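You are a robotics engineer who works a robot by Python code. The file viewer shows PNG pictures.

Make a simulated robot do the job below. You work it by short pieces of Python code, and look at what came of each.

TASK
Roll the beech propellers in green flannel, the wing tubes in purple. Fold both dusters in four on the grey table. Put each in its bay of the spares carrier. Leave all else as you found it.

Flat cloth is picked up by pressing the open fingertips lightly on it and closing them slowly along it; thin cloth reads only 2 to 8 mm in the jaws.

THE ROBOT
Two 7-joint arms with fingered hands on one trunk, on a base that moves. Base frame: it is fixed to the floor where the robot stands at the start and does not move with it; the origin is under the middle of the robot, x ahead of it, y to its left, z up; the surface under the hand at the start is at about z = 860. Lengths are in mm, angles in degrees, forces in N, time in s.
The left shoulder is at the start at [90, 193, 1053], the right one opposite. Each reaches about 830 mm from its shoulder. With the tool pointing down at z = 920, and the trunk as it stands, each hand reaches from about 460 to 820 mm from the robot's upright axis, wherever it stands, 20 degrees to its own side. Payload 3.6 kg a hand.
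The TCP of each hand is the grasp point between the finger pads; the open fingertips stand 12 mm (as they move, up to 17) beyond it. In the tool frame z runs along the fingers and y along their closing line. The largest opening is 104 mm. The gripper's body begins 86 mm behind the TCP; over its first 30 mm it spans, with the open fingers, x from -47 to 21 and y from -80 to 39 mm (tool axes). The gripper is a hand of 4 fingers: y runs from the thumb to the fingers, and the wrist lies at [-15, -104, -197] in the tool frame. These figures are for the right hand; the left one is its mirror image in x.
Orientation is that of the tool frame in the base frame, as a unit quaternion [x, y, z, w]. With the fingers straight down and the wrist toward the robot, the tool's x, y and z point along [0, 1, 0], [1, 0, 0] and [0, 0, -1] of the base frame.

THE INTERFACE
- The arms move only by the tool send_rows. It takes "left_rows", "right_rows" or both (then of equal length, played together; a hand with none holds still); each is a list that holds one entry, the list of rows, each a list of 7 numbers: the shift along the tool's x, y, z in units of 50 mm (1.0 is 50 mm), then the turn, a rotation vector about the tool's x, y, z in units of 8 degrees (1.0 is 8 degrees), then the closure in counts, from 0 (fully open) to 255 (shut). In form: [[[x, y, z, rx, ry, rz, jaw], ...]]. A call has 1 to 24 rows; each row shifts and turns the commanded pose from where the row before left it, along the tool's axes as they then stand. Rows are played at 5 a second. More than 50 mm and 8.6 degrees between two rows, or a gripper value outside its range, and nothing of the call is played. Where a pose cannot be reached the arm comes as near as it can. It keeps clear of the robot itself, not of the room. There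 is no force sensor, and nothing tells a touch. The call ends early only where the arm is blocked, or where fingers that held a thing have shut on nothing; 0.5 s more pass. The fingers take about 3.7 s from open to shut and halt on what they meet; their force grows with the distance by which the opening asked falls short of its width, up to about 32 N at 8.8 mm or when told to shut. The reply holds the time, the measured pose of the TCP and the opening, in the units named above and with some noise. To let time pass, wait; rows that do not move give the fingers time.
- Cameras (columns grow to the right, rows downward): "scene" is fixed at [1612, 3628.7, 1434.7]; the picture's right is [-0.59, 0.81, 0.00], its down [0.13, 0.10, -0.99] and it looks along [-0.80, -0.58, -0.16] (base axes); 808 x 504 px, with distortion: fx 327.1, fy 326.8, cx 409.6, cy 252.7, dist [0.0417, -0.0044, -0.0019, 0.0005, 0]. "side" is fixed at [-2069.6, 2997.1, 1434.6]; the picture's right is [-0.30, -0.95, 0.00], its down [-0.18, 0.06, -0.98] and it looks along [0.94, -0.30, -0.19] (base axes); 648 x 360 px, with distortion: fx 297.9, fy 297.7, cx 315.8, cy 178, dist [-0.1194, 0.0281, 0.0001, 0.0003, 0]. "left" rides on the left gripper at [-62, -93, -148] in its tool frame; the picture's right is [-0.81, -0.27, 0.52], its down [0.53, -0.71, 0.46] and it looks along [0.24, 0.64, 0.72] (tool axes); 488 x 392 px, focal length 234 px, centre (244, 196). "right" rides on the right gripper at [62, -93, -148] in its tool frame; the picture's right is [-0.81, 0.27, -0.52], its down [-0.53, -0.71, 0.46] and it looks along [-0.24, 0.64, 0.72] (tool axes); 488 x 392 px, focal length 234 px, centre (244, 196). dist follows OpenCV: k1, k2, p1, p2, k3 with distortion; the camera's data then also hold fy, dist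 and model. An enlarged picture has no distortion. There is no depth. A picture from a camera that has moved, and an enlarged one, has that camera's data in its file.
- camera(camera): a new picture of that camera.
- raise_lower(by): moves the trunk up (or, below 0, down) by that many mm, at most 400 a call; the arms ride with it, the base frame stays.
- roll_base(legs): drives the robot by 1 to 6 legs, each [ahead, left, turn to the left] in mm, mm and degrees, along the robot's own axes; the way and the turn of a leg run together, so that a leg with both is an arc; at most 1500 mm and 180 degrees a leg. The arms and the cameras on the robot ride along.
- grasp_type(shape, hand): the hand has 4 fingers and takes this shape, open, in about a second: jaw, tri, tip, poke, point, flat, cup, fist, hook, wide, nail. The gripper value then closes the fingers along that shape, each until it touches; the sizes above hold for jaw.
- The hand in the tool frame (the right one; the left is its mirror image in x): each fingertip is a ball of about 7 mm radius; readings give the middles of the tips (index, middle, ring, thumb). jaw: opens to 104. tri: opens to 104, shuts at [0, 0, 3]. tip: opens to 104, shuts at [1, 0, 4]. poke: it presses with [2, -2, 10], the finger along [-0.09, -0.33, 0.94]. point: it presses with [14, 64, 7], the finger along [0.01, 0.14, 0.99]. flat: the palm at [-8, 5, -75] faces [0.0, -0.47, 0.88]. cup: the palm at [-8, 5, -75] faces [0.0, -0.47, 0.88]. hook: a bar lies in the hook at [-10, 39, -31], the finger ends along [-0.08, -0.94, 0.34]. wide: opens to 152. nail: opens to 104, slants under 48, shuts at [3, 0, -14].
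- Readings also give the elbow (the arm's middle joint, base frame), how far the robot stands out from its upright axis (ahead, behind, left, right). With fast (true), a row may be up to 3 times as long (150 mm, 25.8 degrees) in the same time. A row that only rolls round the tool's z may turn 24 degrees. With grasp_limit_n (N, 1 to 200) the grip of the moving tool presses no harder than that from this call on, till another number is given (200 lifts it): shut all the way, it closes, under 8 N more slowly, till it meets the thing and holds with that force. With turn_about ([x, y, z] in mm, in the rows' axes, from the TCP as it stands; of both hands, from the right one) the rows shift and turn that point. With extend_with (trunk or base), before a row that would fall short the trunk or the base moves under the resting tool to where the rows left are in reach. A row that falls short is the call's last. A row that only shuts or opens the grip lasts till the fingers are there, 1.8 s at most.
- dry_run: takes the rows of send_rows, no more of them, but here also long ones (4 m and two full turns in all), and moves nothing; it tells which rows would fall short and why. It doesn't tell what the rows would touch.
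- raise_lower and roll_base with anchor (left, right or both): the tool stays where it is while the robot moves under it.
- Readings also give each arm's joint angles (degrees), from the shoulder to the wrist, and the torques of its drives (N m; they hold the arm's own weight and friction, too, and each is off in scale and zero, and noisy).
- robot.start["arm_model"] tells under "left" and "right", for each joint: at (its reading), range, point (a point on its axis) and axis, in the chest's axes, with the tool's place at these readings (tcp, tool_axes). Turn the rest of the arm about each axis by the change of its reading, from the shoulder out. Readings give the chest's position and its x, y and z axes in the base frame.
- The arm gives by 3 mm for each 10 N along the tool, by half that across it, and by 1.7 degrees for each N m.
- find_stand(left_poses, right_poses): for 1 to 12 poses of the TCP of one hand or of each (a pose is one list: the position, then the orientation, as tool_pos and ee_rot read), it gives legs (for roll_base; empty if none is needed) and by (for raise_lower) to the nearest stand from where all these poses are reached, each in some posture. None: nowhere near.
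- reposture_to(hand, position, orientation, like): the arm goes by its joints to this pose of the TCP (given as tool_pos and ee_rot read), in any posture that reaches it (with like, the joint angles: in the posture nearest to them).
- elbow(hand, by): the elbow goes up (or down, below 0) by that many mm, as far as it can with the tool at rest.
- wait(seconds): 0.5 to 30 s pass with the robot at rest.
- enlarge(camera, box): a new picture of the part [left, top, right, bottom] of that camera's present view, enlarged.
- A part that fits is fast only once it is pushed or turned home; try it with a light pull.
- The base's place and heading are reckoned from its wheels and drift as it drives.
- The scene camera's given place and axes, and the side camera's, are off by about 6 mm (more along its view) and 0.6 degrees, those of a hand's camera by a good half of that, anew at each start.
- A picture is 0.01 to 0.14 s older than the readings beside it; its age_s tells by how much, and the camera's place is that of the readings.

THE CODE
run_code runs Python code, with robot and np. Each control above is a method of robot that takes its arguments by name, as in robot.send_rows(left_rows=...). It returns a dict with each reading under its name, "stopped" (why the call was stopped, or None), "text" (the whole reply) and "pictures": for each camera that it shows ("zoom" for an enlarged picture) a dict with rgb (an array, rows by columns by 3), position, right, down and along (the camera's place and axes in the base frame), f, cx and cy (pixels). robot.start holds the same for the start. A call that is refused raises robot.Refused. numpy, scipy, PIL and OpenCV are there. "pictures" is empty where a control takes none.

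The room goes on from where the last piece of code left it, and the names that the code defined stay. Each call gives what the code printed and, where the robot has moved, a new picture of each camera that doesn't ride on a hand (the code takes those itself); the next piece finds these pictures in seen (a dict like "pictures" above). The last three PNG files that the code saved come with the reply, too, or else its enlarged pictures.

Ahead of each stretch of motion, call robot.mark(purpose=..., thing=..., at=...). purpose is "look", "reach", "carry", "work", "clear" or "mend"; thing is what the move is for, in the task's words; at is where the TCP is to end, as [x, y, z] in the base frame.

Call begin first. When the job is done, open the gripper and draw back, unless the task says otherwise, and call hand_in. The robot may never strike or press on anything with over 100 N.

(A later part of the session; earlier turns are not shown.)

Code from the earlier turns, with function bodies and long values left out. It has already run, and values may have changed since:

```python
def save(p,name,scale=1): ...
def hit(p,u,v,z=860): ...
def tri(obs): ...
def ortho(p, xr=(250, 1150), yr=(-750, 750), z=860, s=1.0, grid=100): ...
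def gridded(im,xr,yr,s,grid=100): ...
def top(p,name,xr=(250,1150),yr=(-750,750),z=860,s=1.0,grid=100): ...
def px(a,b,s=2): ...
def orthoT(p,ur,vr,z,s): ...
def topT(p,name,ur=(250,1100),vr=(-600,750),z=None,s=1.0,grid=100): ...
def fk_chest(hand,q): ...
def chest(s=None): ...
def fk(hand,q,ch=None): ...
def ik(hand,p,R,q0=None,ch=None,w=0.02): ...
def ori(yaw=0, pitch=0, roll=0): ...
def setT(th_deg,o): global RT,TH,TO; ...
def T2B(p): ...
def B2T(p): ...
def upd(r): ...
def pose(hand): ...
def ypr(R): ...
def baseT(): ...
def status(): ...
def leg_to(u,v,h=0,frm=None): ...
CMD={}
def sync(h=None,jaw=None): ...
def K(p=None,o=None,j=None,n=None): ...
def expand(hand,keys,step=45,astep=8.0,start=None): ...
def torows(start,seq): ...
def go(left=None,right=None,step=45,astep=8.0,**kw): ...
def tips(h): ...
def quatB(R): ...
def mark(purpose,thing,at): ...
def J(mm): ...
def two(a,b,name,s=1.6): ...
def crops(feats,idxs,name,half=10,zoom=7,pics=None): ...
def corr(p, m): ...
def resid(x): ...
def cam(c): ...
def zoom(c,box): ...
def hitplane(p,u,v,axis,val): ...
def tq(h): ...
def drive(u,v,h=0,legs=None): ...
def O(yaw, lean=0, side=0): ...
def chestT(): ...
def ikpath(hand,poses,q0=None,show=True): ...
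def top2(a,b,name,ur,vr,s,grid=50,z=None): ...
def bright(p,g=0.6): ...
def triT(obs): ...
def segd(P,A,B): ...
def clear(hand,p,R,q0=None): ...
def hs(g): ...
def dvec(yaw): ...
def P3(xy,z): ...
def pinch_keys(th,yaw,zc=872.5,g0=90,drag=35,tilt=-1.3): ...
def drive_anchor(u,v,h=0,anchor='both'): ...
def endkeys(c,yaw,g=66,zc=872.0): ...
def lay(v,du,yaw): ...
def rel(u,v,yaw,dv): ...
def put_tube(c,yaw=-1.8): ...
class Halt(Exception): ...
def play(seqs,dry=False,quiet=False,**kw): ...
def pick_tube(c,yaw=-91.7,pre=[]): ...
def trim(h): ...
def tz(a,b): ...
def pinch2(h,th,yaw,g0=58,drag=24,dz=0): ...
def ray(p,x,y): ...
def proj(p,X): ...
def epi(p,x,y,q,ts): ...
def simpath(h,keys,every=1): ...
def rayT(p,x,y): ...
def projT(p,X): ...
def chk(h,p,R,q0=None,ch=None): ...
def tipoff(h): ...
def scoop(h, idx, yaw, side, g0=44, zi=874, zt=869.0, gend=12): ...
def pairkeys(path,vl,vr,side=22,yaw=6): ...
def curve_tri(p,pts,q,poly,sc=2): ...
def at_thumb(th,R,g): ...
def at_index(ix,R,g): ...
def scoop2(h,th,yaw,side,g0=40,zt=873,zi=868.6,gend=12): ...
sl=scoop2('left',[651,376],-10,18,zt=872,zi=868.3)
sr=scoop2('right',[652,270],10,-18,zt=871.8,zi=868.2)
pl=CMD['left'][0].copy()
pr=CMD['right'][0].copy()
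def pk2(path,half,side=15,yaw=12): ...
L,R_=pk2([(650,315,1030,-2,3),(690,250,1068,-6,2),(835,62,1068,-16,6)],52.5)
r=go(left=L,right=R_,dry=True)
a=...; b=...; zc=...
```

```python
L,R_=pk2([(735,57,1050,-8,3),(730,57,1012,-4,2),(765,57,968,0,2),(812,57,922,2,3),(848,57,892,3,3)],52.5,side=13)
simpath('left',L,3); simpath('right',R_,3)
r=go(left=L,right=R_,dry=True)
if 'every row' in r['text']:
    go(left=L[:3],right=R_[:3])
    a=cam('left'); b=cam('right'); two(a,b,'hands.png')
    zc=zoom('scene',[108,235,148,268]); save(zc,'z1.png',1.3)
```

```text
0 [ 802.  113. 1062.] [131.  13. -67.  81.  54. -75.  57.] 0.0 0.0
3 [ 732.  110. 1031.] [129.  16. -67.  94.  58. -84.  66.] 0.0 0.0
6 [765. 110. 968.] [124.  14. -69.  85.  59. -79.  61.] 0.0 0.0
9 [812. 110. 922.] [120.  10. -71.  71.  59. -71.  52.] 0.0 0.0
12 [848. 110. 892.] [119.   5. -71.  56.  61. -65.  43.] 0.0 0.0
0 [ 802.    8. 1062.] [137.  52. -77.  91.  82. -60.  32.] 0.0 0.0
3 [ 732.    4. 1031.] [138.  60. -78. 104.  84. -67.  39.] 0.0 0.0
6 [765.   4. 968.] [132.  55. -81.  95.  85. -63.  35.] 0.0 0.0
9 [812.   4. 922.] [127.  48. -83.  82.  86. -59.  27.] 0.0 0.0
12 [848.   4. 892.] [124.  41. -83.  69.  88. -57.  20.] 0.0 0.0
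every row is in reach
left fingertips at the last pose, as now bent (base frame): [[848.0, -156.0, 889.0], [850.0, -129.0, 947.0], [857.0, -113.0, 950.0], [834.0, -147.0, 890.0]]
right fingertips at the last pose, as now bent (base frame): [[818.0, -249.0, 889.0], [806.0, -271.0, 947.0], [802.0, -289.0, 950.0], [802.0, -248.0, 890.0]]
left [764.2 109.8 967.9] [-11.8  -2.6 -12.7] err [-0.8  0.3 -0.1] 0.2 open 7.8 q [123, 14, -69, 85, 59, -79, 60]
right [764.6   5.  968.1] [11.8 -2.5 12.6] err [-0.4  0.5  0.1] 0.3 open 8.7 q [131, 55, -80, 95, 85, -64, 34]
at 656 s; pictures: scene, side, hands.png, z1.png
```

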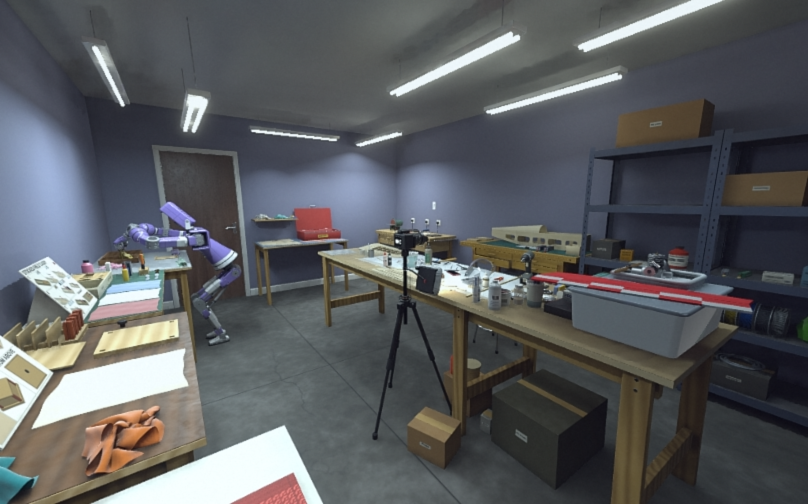

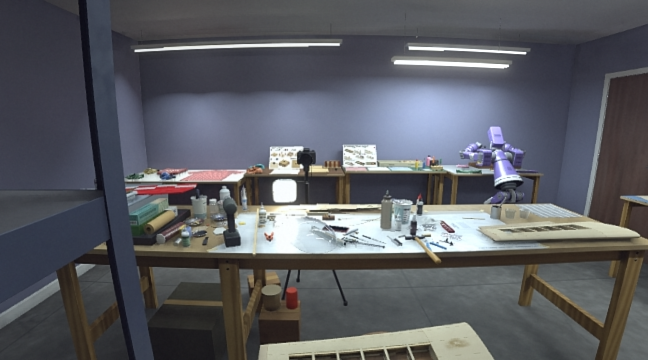

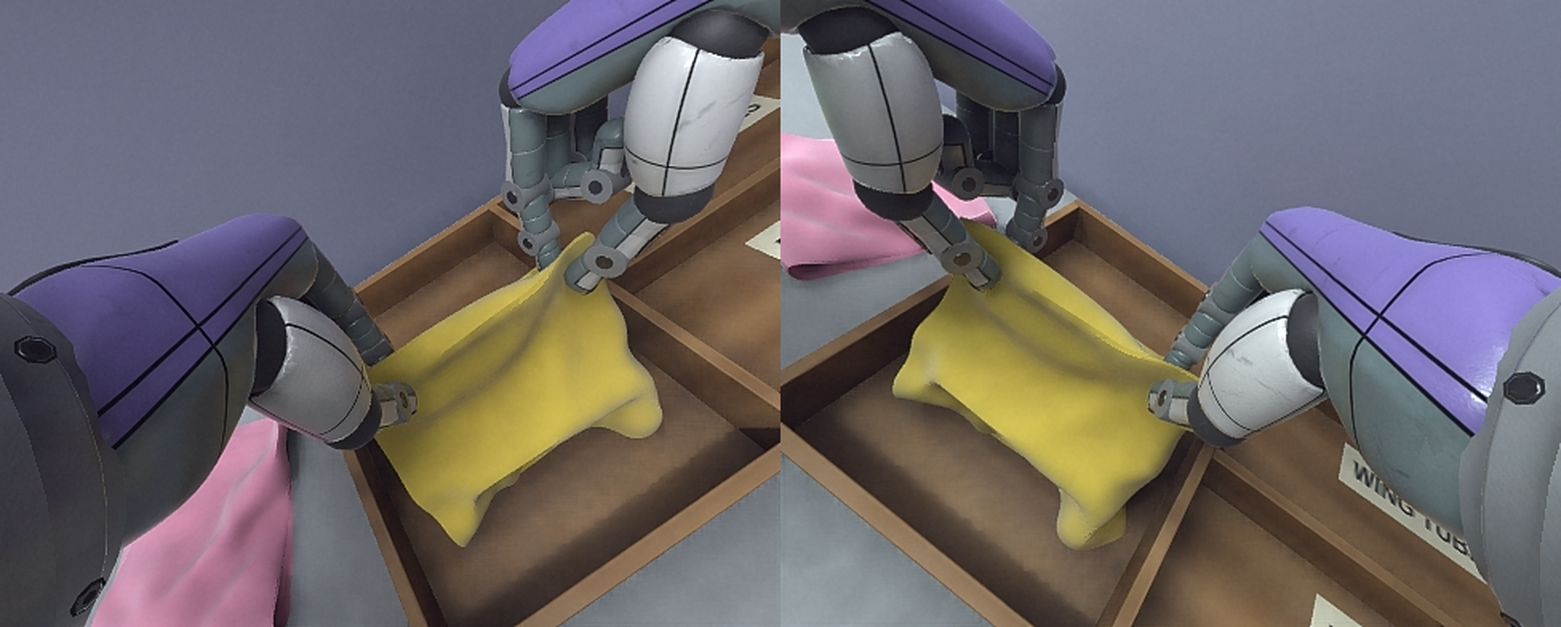

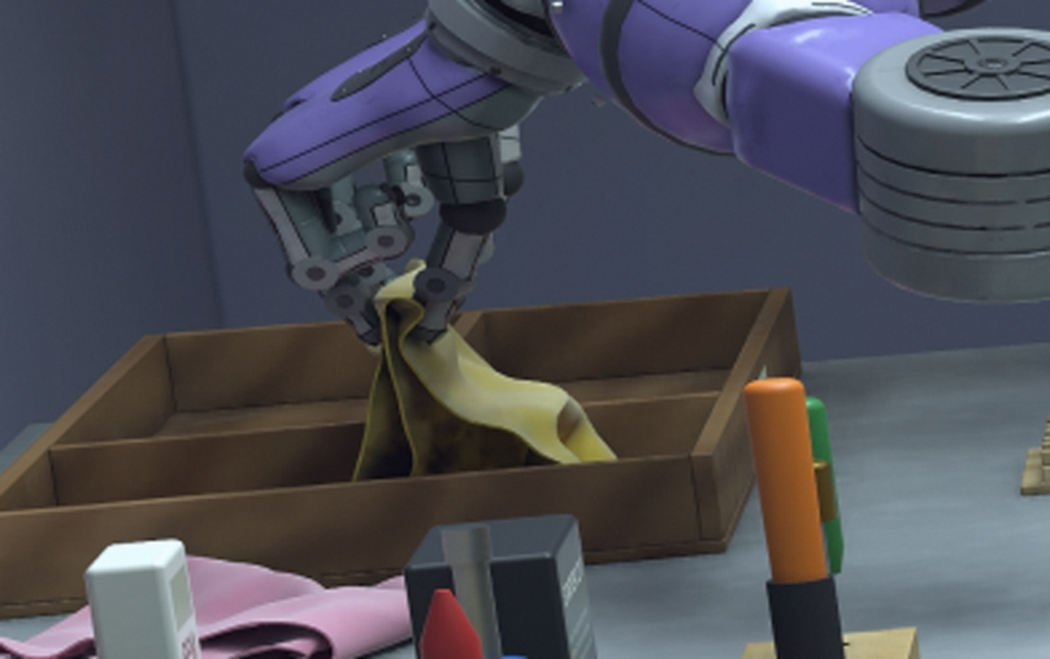

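```python
status()
a=cam('left');b=cam('right')
two(a,b,'h.png')
z=zoom('scene',[108,235,148,268]); save(z,'z.png',1)
print(L[3:],R_[3:])
```

```text
t 655.9 stopped None base [145.5 193.8   0. ] chest [ 221.  196. 1064.]
left [764.2 109.8 967.9] [-11.8  -2.6 -12.7] open 7.8 tip q [123, 14, -69, 85, 59, -79, 60] elb [ 549.  435. 1053.]
right [764.6   5.  968.1] [11.8 -2.5 12.6] open 8.7 tip q [131, 55, -80, 95, 85, -64, 34] elb [ 438. -236. 1078.]
[{'p': array([812. , 109.5, 922. ]), 'R': array([[ 0.20010591,  0.97918399, -0.03400502],
       [ 0.95307774, -0.20258293, -0.22495105],
       [-0.22715731,  0.0126046 , -0.9737765 ]]), 'j': None, 'n': 3}, {'p': array([848. , 109.5, 892. ]), 'R': array([[ 0.196111  ,  0.97925483, -0.05099459],
       [ 0.95307774, -0.20258293, -0.22495105],
       [-0.23061504, -0.00448643, -0.97303472]]), 'j': None, 'n': 3}] [{'p': array([812. ,   4.5, 922. ]), 'R': array([[-0.20010591,  0.97918399, -0.03400502],
       [ 0.95307774,  0.20258293,  0.22495105],
       [ 0.22715731,  0.0126046 , -0.9737765 ]]), 'j': None, 'n': 3}, {'p': array([848. ,   4.5, 892. ]), 'R': array([[-0.196111  ,  0.97925483, -0.05099459],
       [ 0.95307774,  0.20258293,  0.22495105],
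       [ 0.23061504, -0.00448643, -0.97303472]]), 'j': None, 'n': 3}]
at 656 s; pictures: h.png, z.png
```

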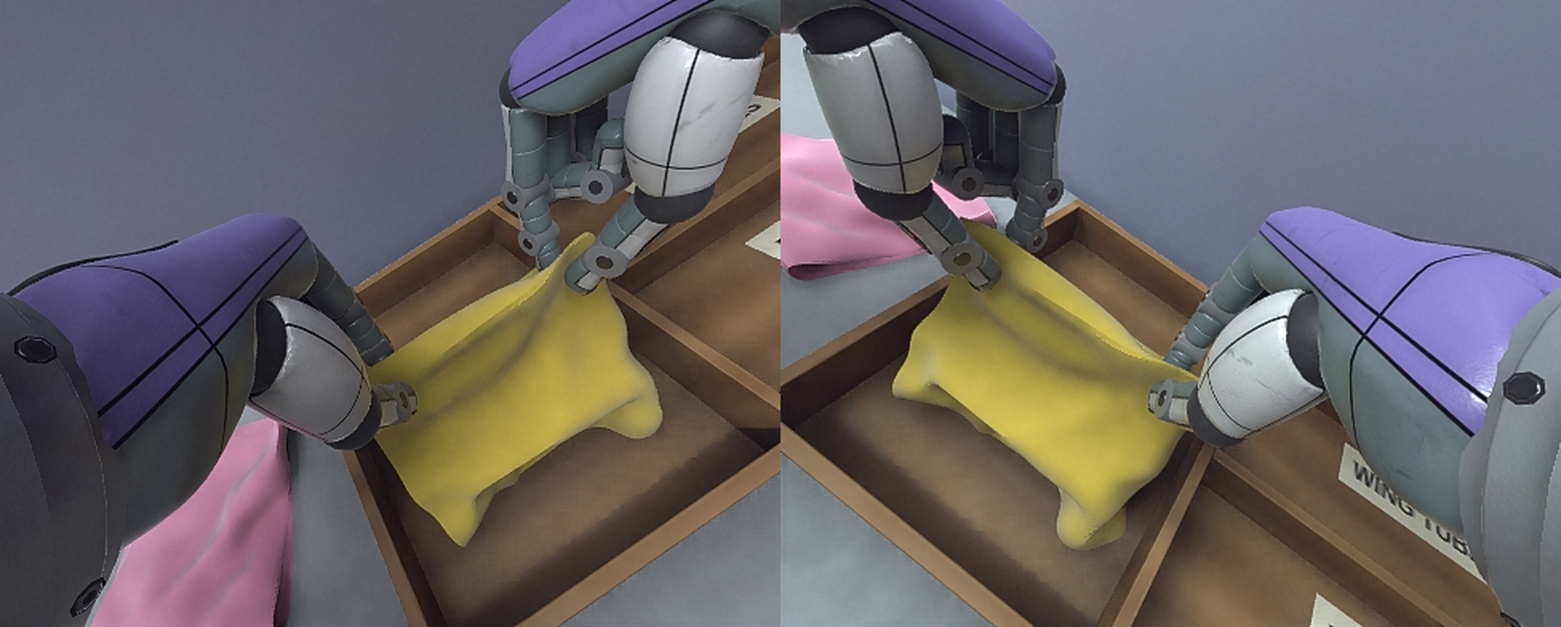

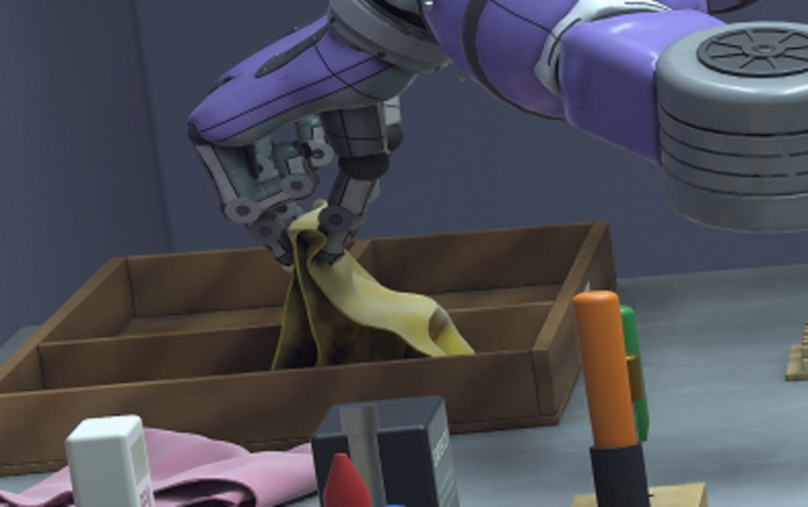

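```python
L,R_=pk2([(815,57,952,-2,3),(840,57,918,-3,2)],52.5,side=13,yaw=12)
r=go(left=L,right=R_,dry=True); print(r['text'][:200])
mark('carry','yellow duster',[840,57,918])
go(left=L,right=R_)
status()
a=cam('left');b=cam('right')
two(a,b,'h.png')
z=zoom('scene',[108,235,148,268]); save(z,'z.png',1)
```

```text
every row is in reach
left fingertips at the last pose, as now bent (base frame): [[840.0, -153.0, 916.0], [837.0, -125.0, 973.0], [843.0, -109.0, 976.0], [827.0, -145.0, 916.0]]
right fingertips at the last pose, as now bent (base frame): [[810.0, -247.0, 916.0], [793.0, -267.0, 973.0], [789.0, -285.0, 976.0], [794.0, -245.0, 915.0]]
every row is in reach
left fingertips at the last pose, as now bent (base frame): [[840.0, -153.0, 916.0], [837.0, -125.0, 973.0], [843.0, -109.0, 976.0], [827.0, -145.0, 916.0]]
right fingertips at t
left [839.4 110.  917.7] [-12.   -5.5 -12.1] err [-0.6  0.5 -0.3] 0.3 open 7.8 q [120, 9, -72, 67, 56, -66, 50]
right [839.6   4.8 917.5] [11.7 -5.4 12. ] err [-0.4  0.3 -0.5] 0.2 open 8.7 q [125, 46, -82, 78, 83, -54, 25]
t 657.7 stopped None base [145.5 193.8   0. ] chest [ 221.  196. 1064.]
left [839.4 110.  917.7] [-12.   -5.5 -12.1] open 7.8 tip q [120, 9, -72, 67, 56, -66, 50] elb [ 551.  407. 1033.]
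right [839.6   4.8 917.5] [11.7 -5.4 12. ] open 8.7 tip q [125, 46, -82, 78, 83, -54, 25] elb [ 475. -202. 1057.]
at 658 s; pictures: scene, side, h.png, z.png
```

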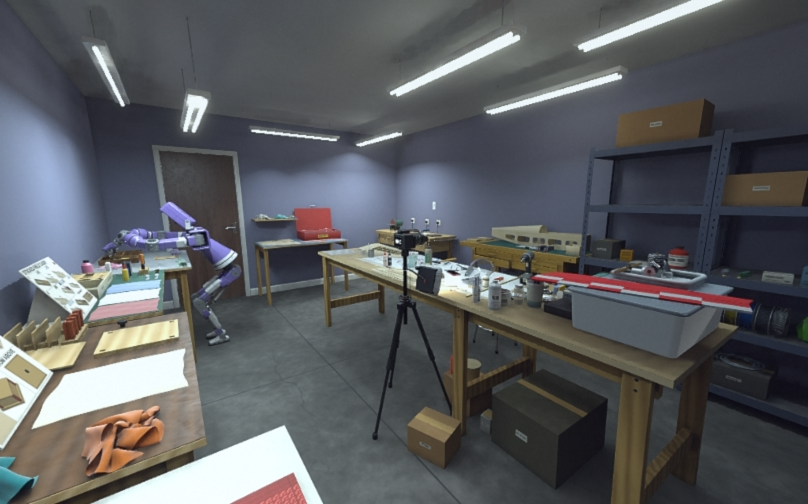

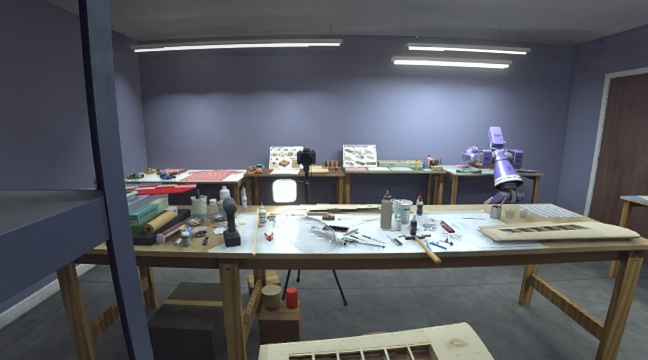

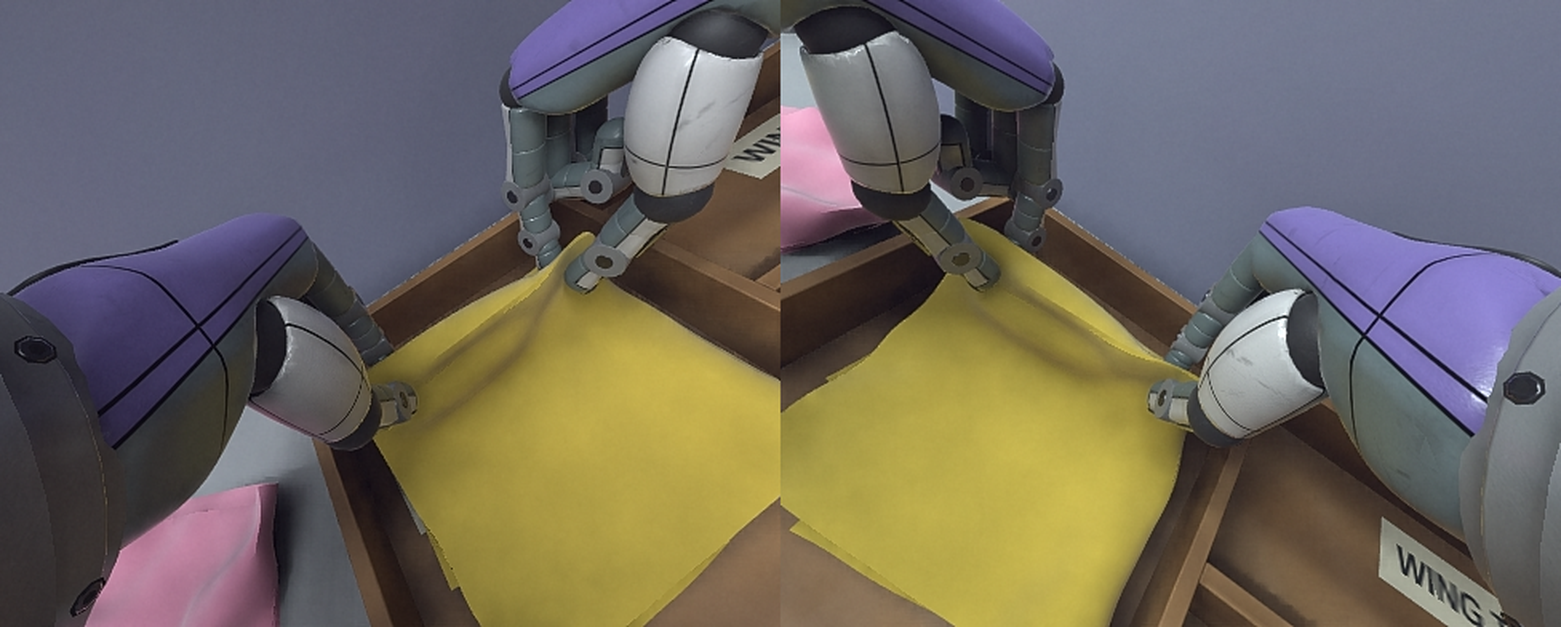

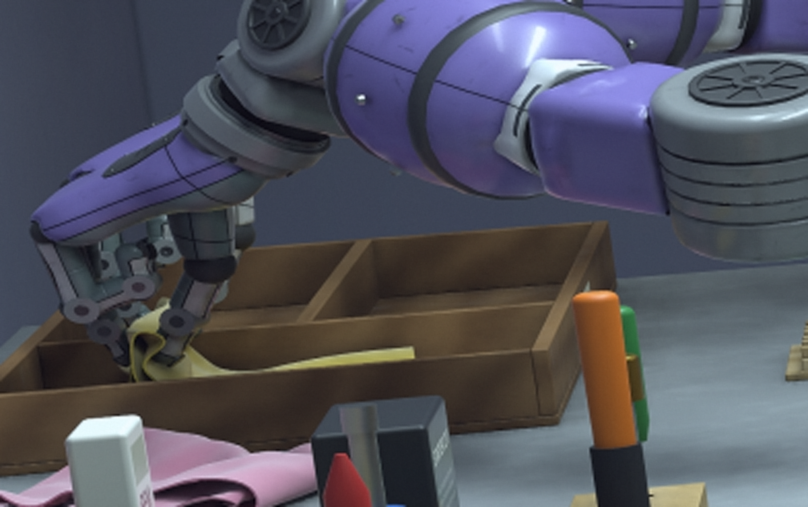

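```python
za=zoom('left',[200,240,390,392]); zb=zoom('right',[0,180,260,392])
save(za,'za.png',1); save(zb,'zb.png',1)
top2(a,b,'t.png',(640,940),((-80,220),(-80,220)),2.4,z=872)
```

```text
at 658 s; pictures: za.png, zb.png, t.png
```

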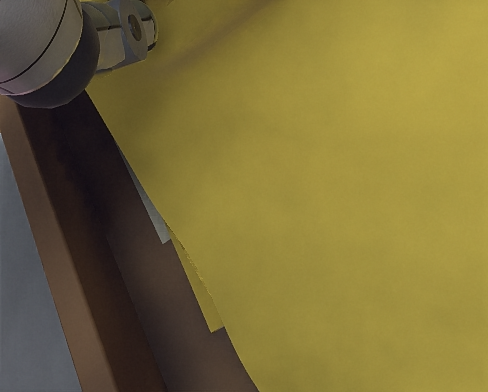

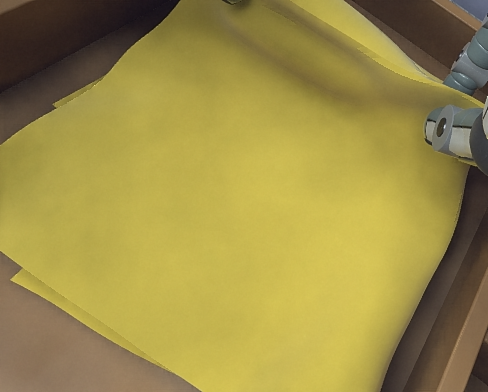

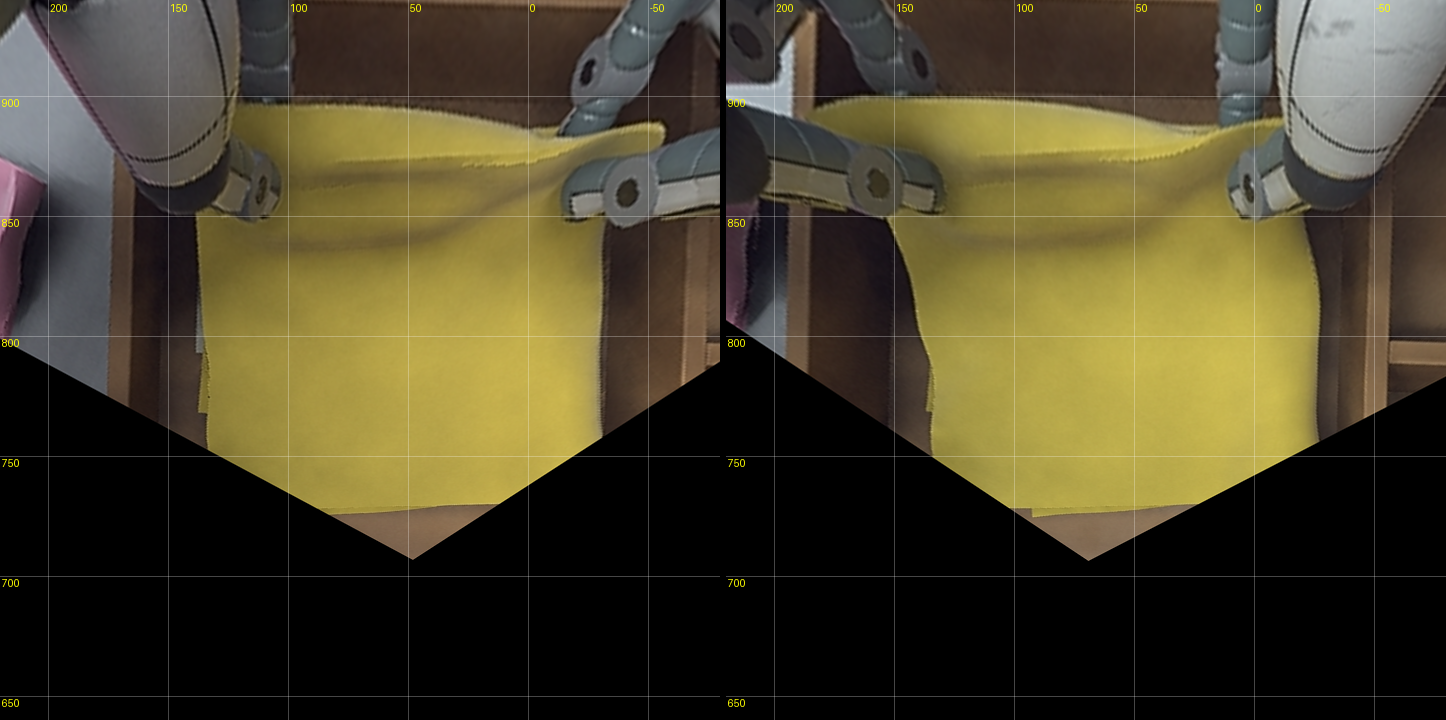

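```python
za=zoom('left',[220,120,400,265]); zb=zoom('right',[90,115,280,268])
two(za,zb,'h.png')
z=zoom('scene',[110,246,132,260]); save(z,'z.png',1)
z2=zoom('side',[465,150,500,172]); save(z2,'z2.png',1)
```

```text
at 658 s; pictures: h.png, z.png, z2.png
```

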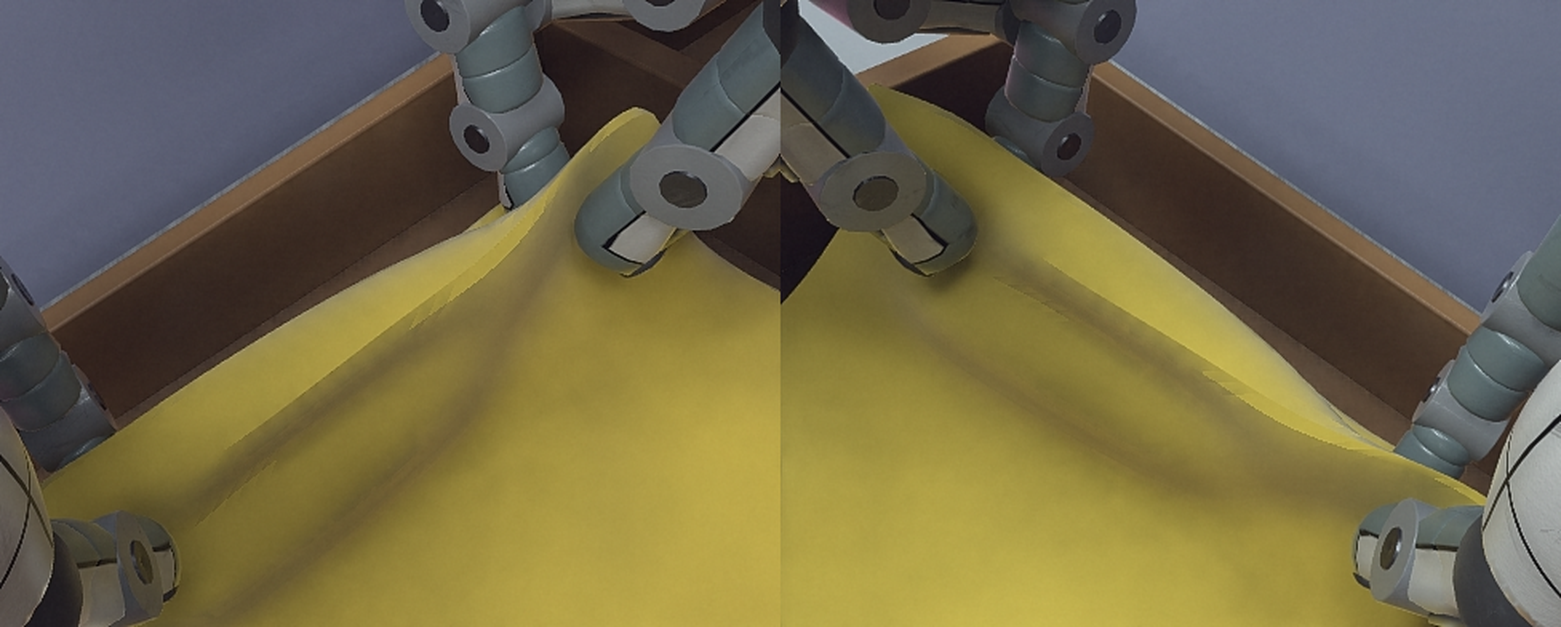

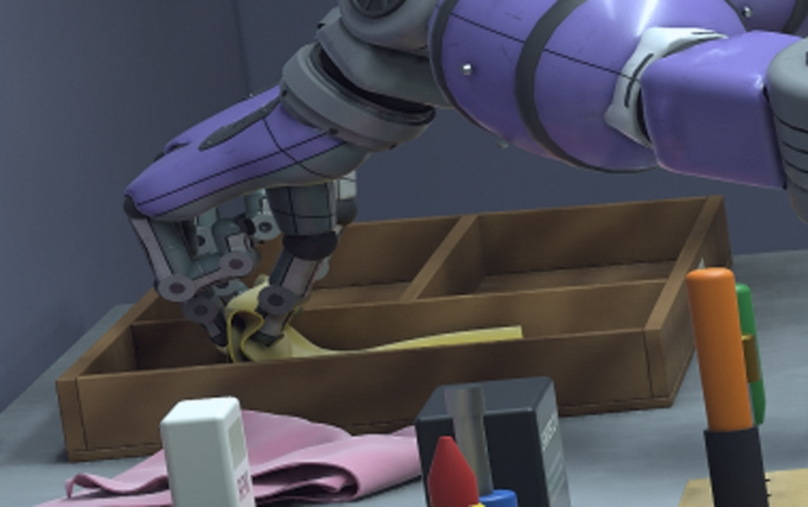

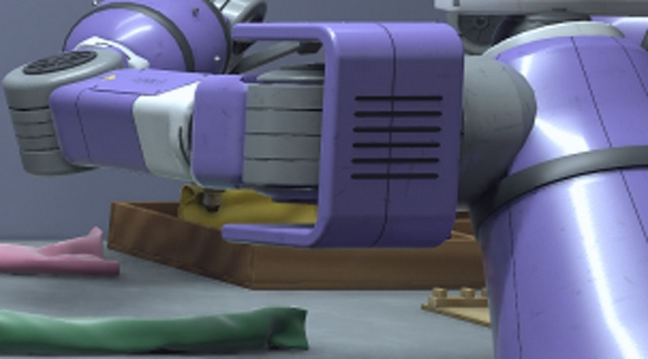

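```python
za=zoom('left',[400,320,488,392]); zb=zoom('right',[0,305,100,385])
two(za,zb,'h.png')
za=zoom('left',[240,305,330,392]); zb=zoom('right',[0,195,90,267])
two(za,zb,'h2.png')
```

```text
at 658 s; pictures: h.png, h2.png
```

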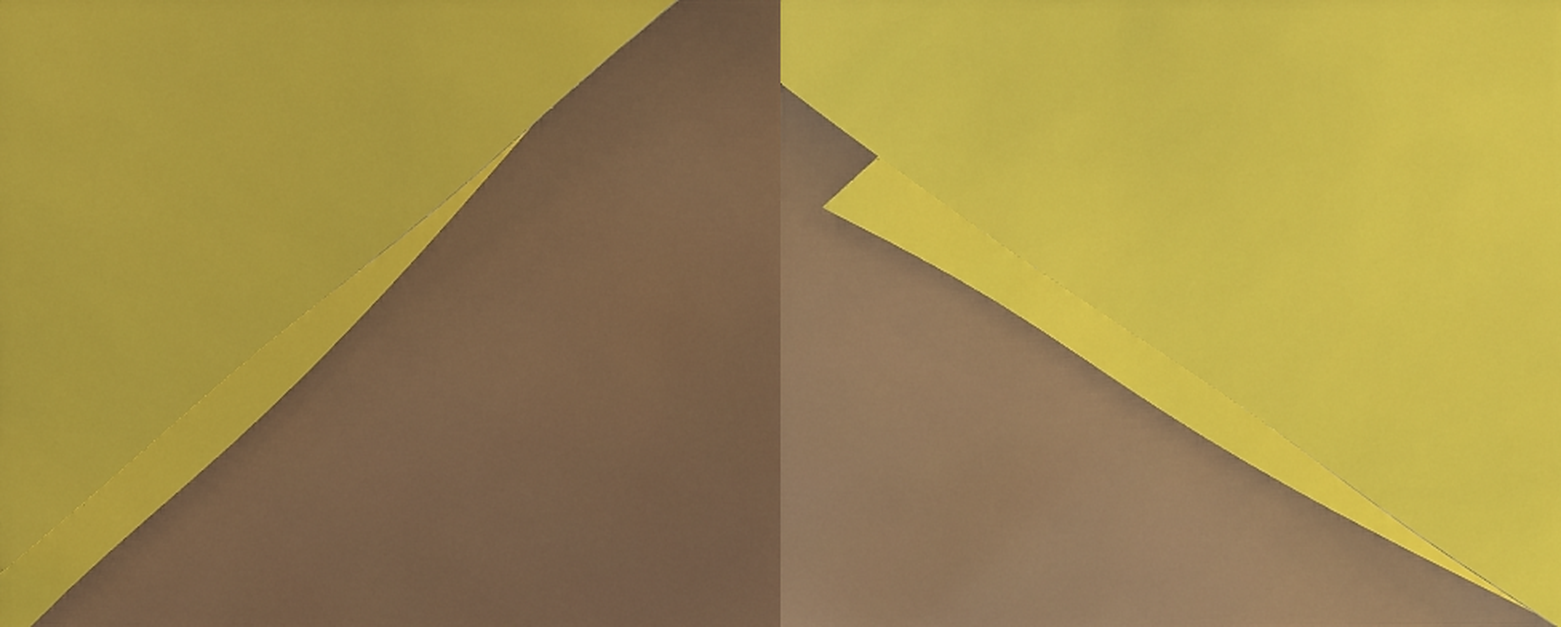

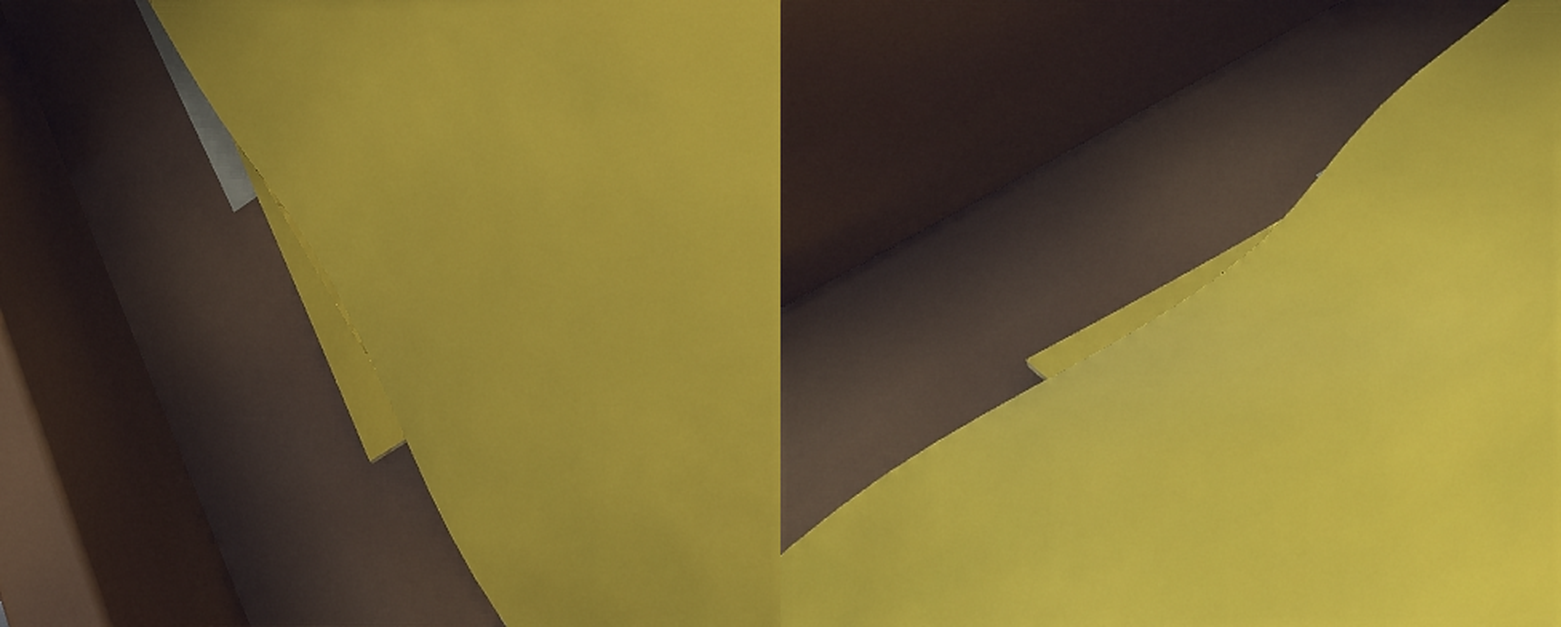

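```python
L,R_=pk2([(800,57,975,-2,2),(770,57,1030,0,2)],53,side=13,yaw=12)
r=go(left=L,right=R_,dry=True); print(r['text'][:30])
mark('mend','yellow duster',[770,57,1030])
go(left=L,right=R_)
status()
a=cam('left');b=cam('right')
two(a,b,'h.png')
z=zoom('scene',[108,235,148,268]); save(z,'z.png',1)
z2=zoom('side',[465,145,505,172]); save(z2,'z2.png',1)
```

```text
every row is in reach
left fingertips at the last pose, as now bent (base frame): [[774.0, -131.0, 1028.0], [774.0, -104.0, 1086.0], [780.0, -88.0, 1088.0], [760.0, -123.0, 1028.0]]
right fingertips at the last pose, as now bent (base frame): [[744.0, -226.0, 1027.0], [729.0, -247.0, 1085.0], [725.0, -265.0, 1088.0], [728.0, -225.0, 1028.0]]
every row is in reach
left fin
left [ 769.9  110.5 1030.3] [-11.7  -3.  -12.6] err [-0.1  0.5  0.3] 0.4 open 7.8 q [130, 11, -66, 79, 64, -83, 56]
right [ 769.6    4.5 1029.8] [11.9 -2.8 12.7] err [-0.4  0.5 -0.2] 0.2 open 8.7 q [138, 51, -78, 89, 89, -71, 32]
t 659.0 stopped None base [145.5 193.8   0. ] chest [ 221.  196. 1063.]
left [ 769.9  110.5 1030.3] [-11.7  -3.  -12.6] open 7.8 tip q [130, 11, -66, 79, 64, -83, 56] elb [ 547.  422. 1090.]
right [ 769.6    4.5 1029.8] [11.9 -2.8 12.7] open 8.7 tip q [138, 51, -78, 89, 89, -71, 32] elb [ 447. -223. 1104.]
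at 660 s; pictures: scene, side, h.png, z.png, z2.png
```

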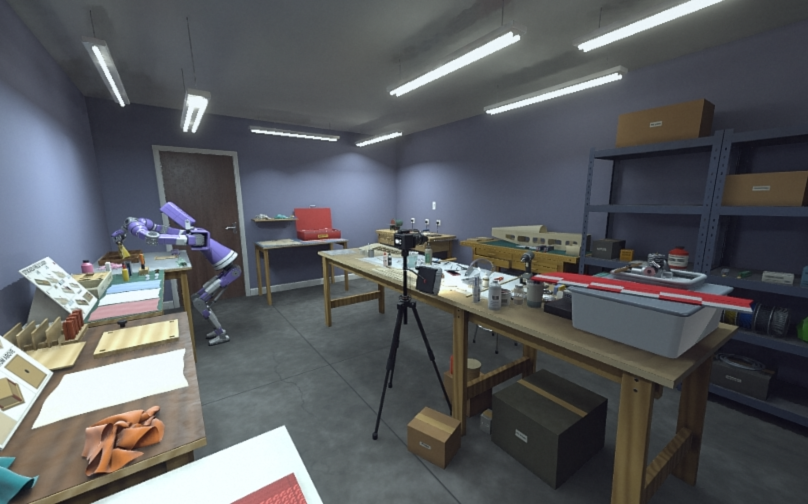

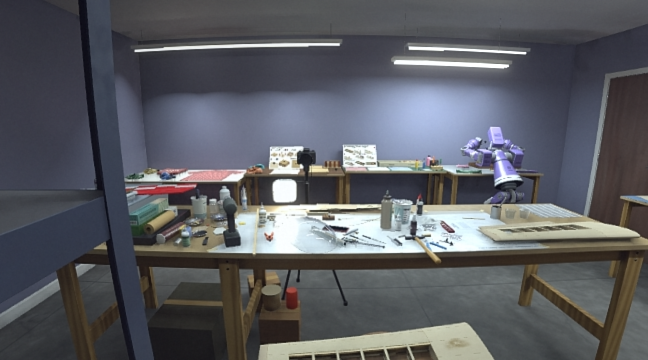

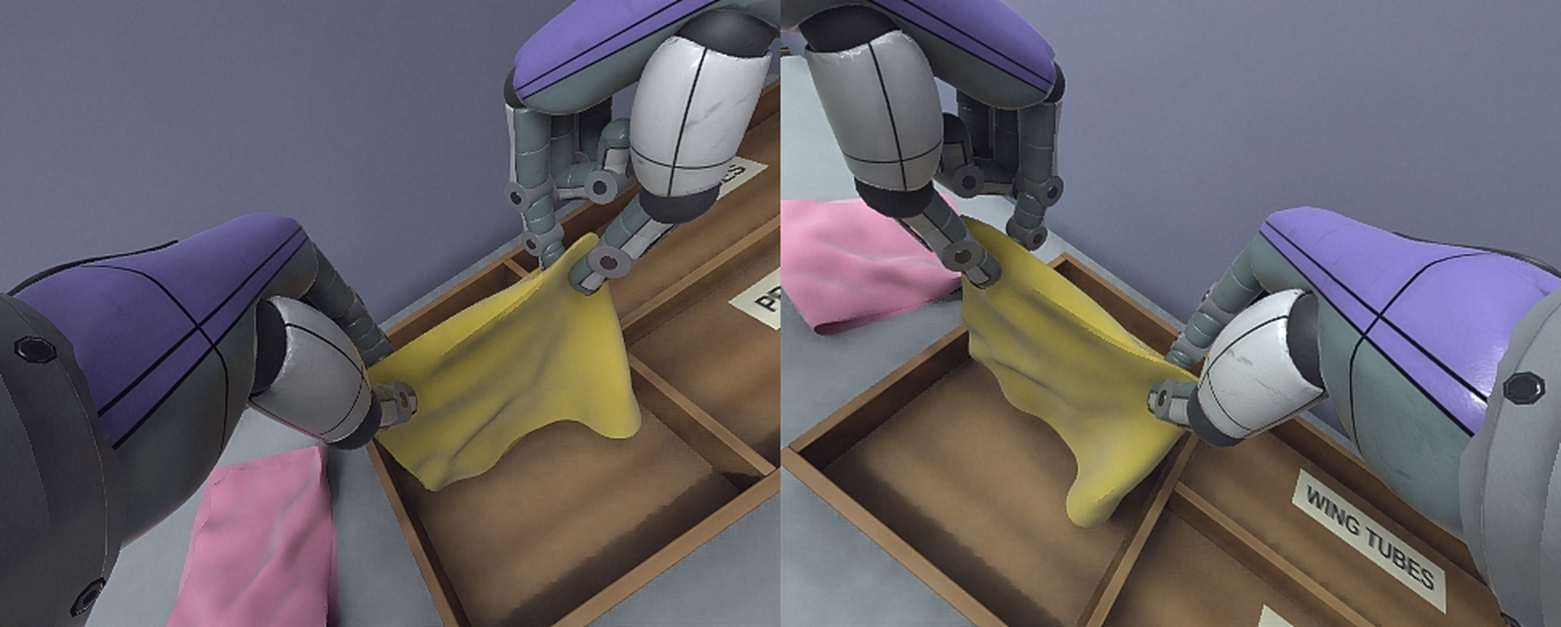

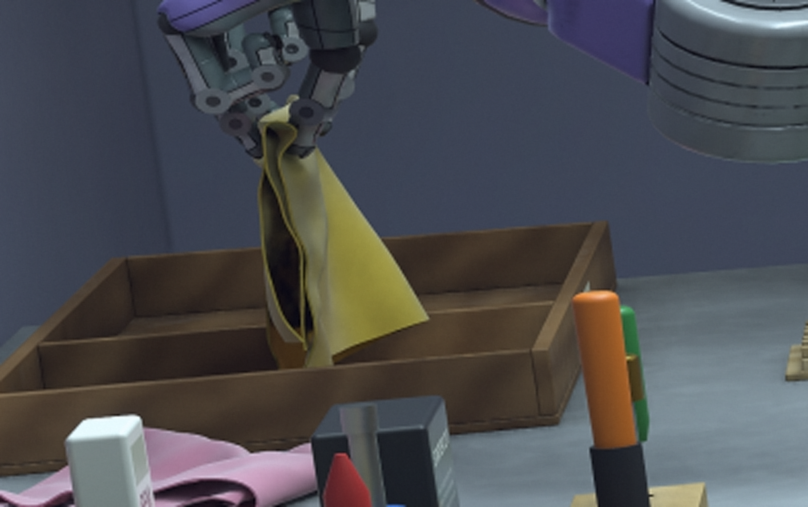

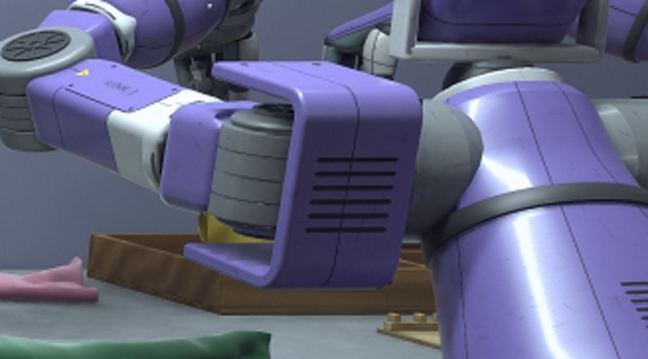

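```python
L,R_=pk2([(712,60,1018,-6,3),(712,60,1000,-6,1),(778,60,950,-4,4),(808,60,916,-4,2)],53,side=13,yaw=12)
r=go(left=L,right=R_,dry=True); print(r['text'][:30])
assert r['text'].count('every row')>=2
mark('carry','yellow duster',[808,60,916])
go(left=L,right=R_)
status()
a=cam('left');b=cam('right')
two(a,b,'h.png')
z=zoom('scene',[108,235,148,268]); save(z,'z.png',1)
top2(a,b,'t.png',(640,940),((-80,220),(-80,220)),2.4,z=872)
```

```text
every row is in reach
left fingertips at the last pose, as now bent (base frame): [[811.0, -140.0, 915.0], [807.0, -112.0, 972.0], [813.0, -96.0, 974.0], [797.0, -132.0, 914.0]]
right fingertips at the last pose, as now bent (base frame): [[781.0, -235.0, 914.0], [762.0, -254.0, 971.0], [758.0, -272.0, 974.0], [765.0, -233.0, 913.0]]
every row is in reach
left fin
Traceback (most recent call last):
  File "code253", line 3, in <module>
    assert r['text'].count('every row')>=2
           ^^^^^^^^^^^^^^^^^^^^^^^^^^^^^^^
AssertionError
at 662 s; pictures: scene, side
```

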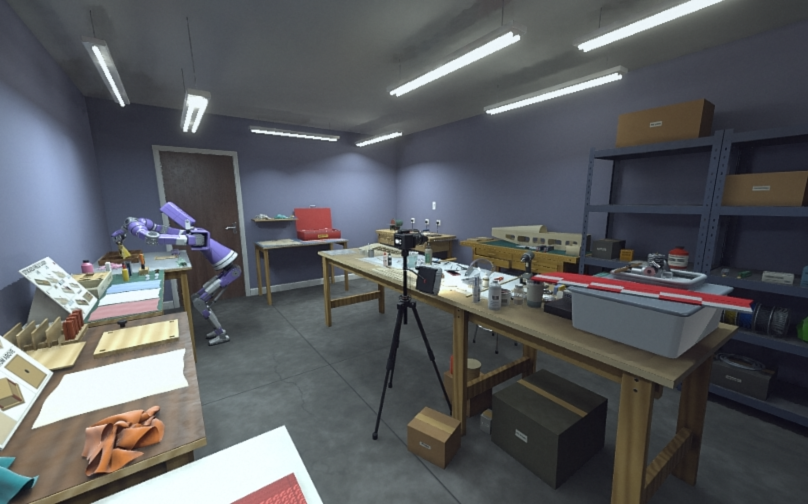

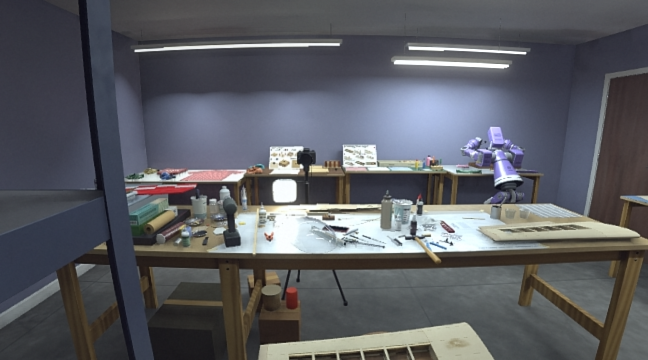

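```python
mark('carry','yellow duster',[808,60,916])
go(left=L,right=R_)
status()
a=cam('left');b=cam('right')
two(a,b,'h.png')
z=zoom('scene',[108,235,148,268]); save(z,'z.png',1)
top2(a,b,'t.png',(640,940),((-80,220),(-80,220)),2.4,z=872)
```

```text
left [807.2 114.  916.5] [-11.9  -6.6 -11.8] err [-0.8  1.   0.5] 0.1 open 7.8 q [119, 14, -73, 80, 53, -69, 58]
right [807.2   7.6 915.8] [12.  -6.5 11.8] err [-0.8  0.6 -0.2] 0.3 open 8.7 q [126, 52, -84, 90, 79, -53, 32]
t 664.6 stopped None base [145.5 193.8   0. ] chest [ 221.  196. 1063.]
left [807.2 114.  916.5] [-11.9  -6.6 -11.8] open 7.8 tip q [119, 14, -73, 80, 53, -69, 58] elb [ 548.  434. 1028.]
right [807.2   7.6 915.8] [12.  -6.5 11.8] open 8.7 tip q [126, 52, -84, 90, 79, -53, 32] elb [ 452. -224. 1058.]
at 665 s; pictures: scene, side, h.png, z.png, t.png
```

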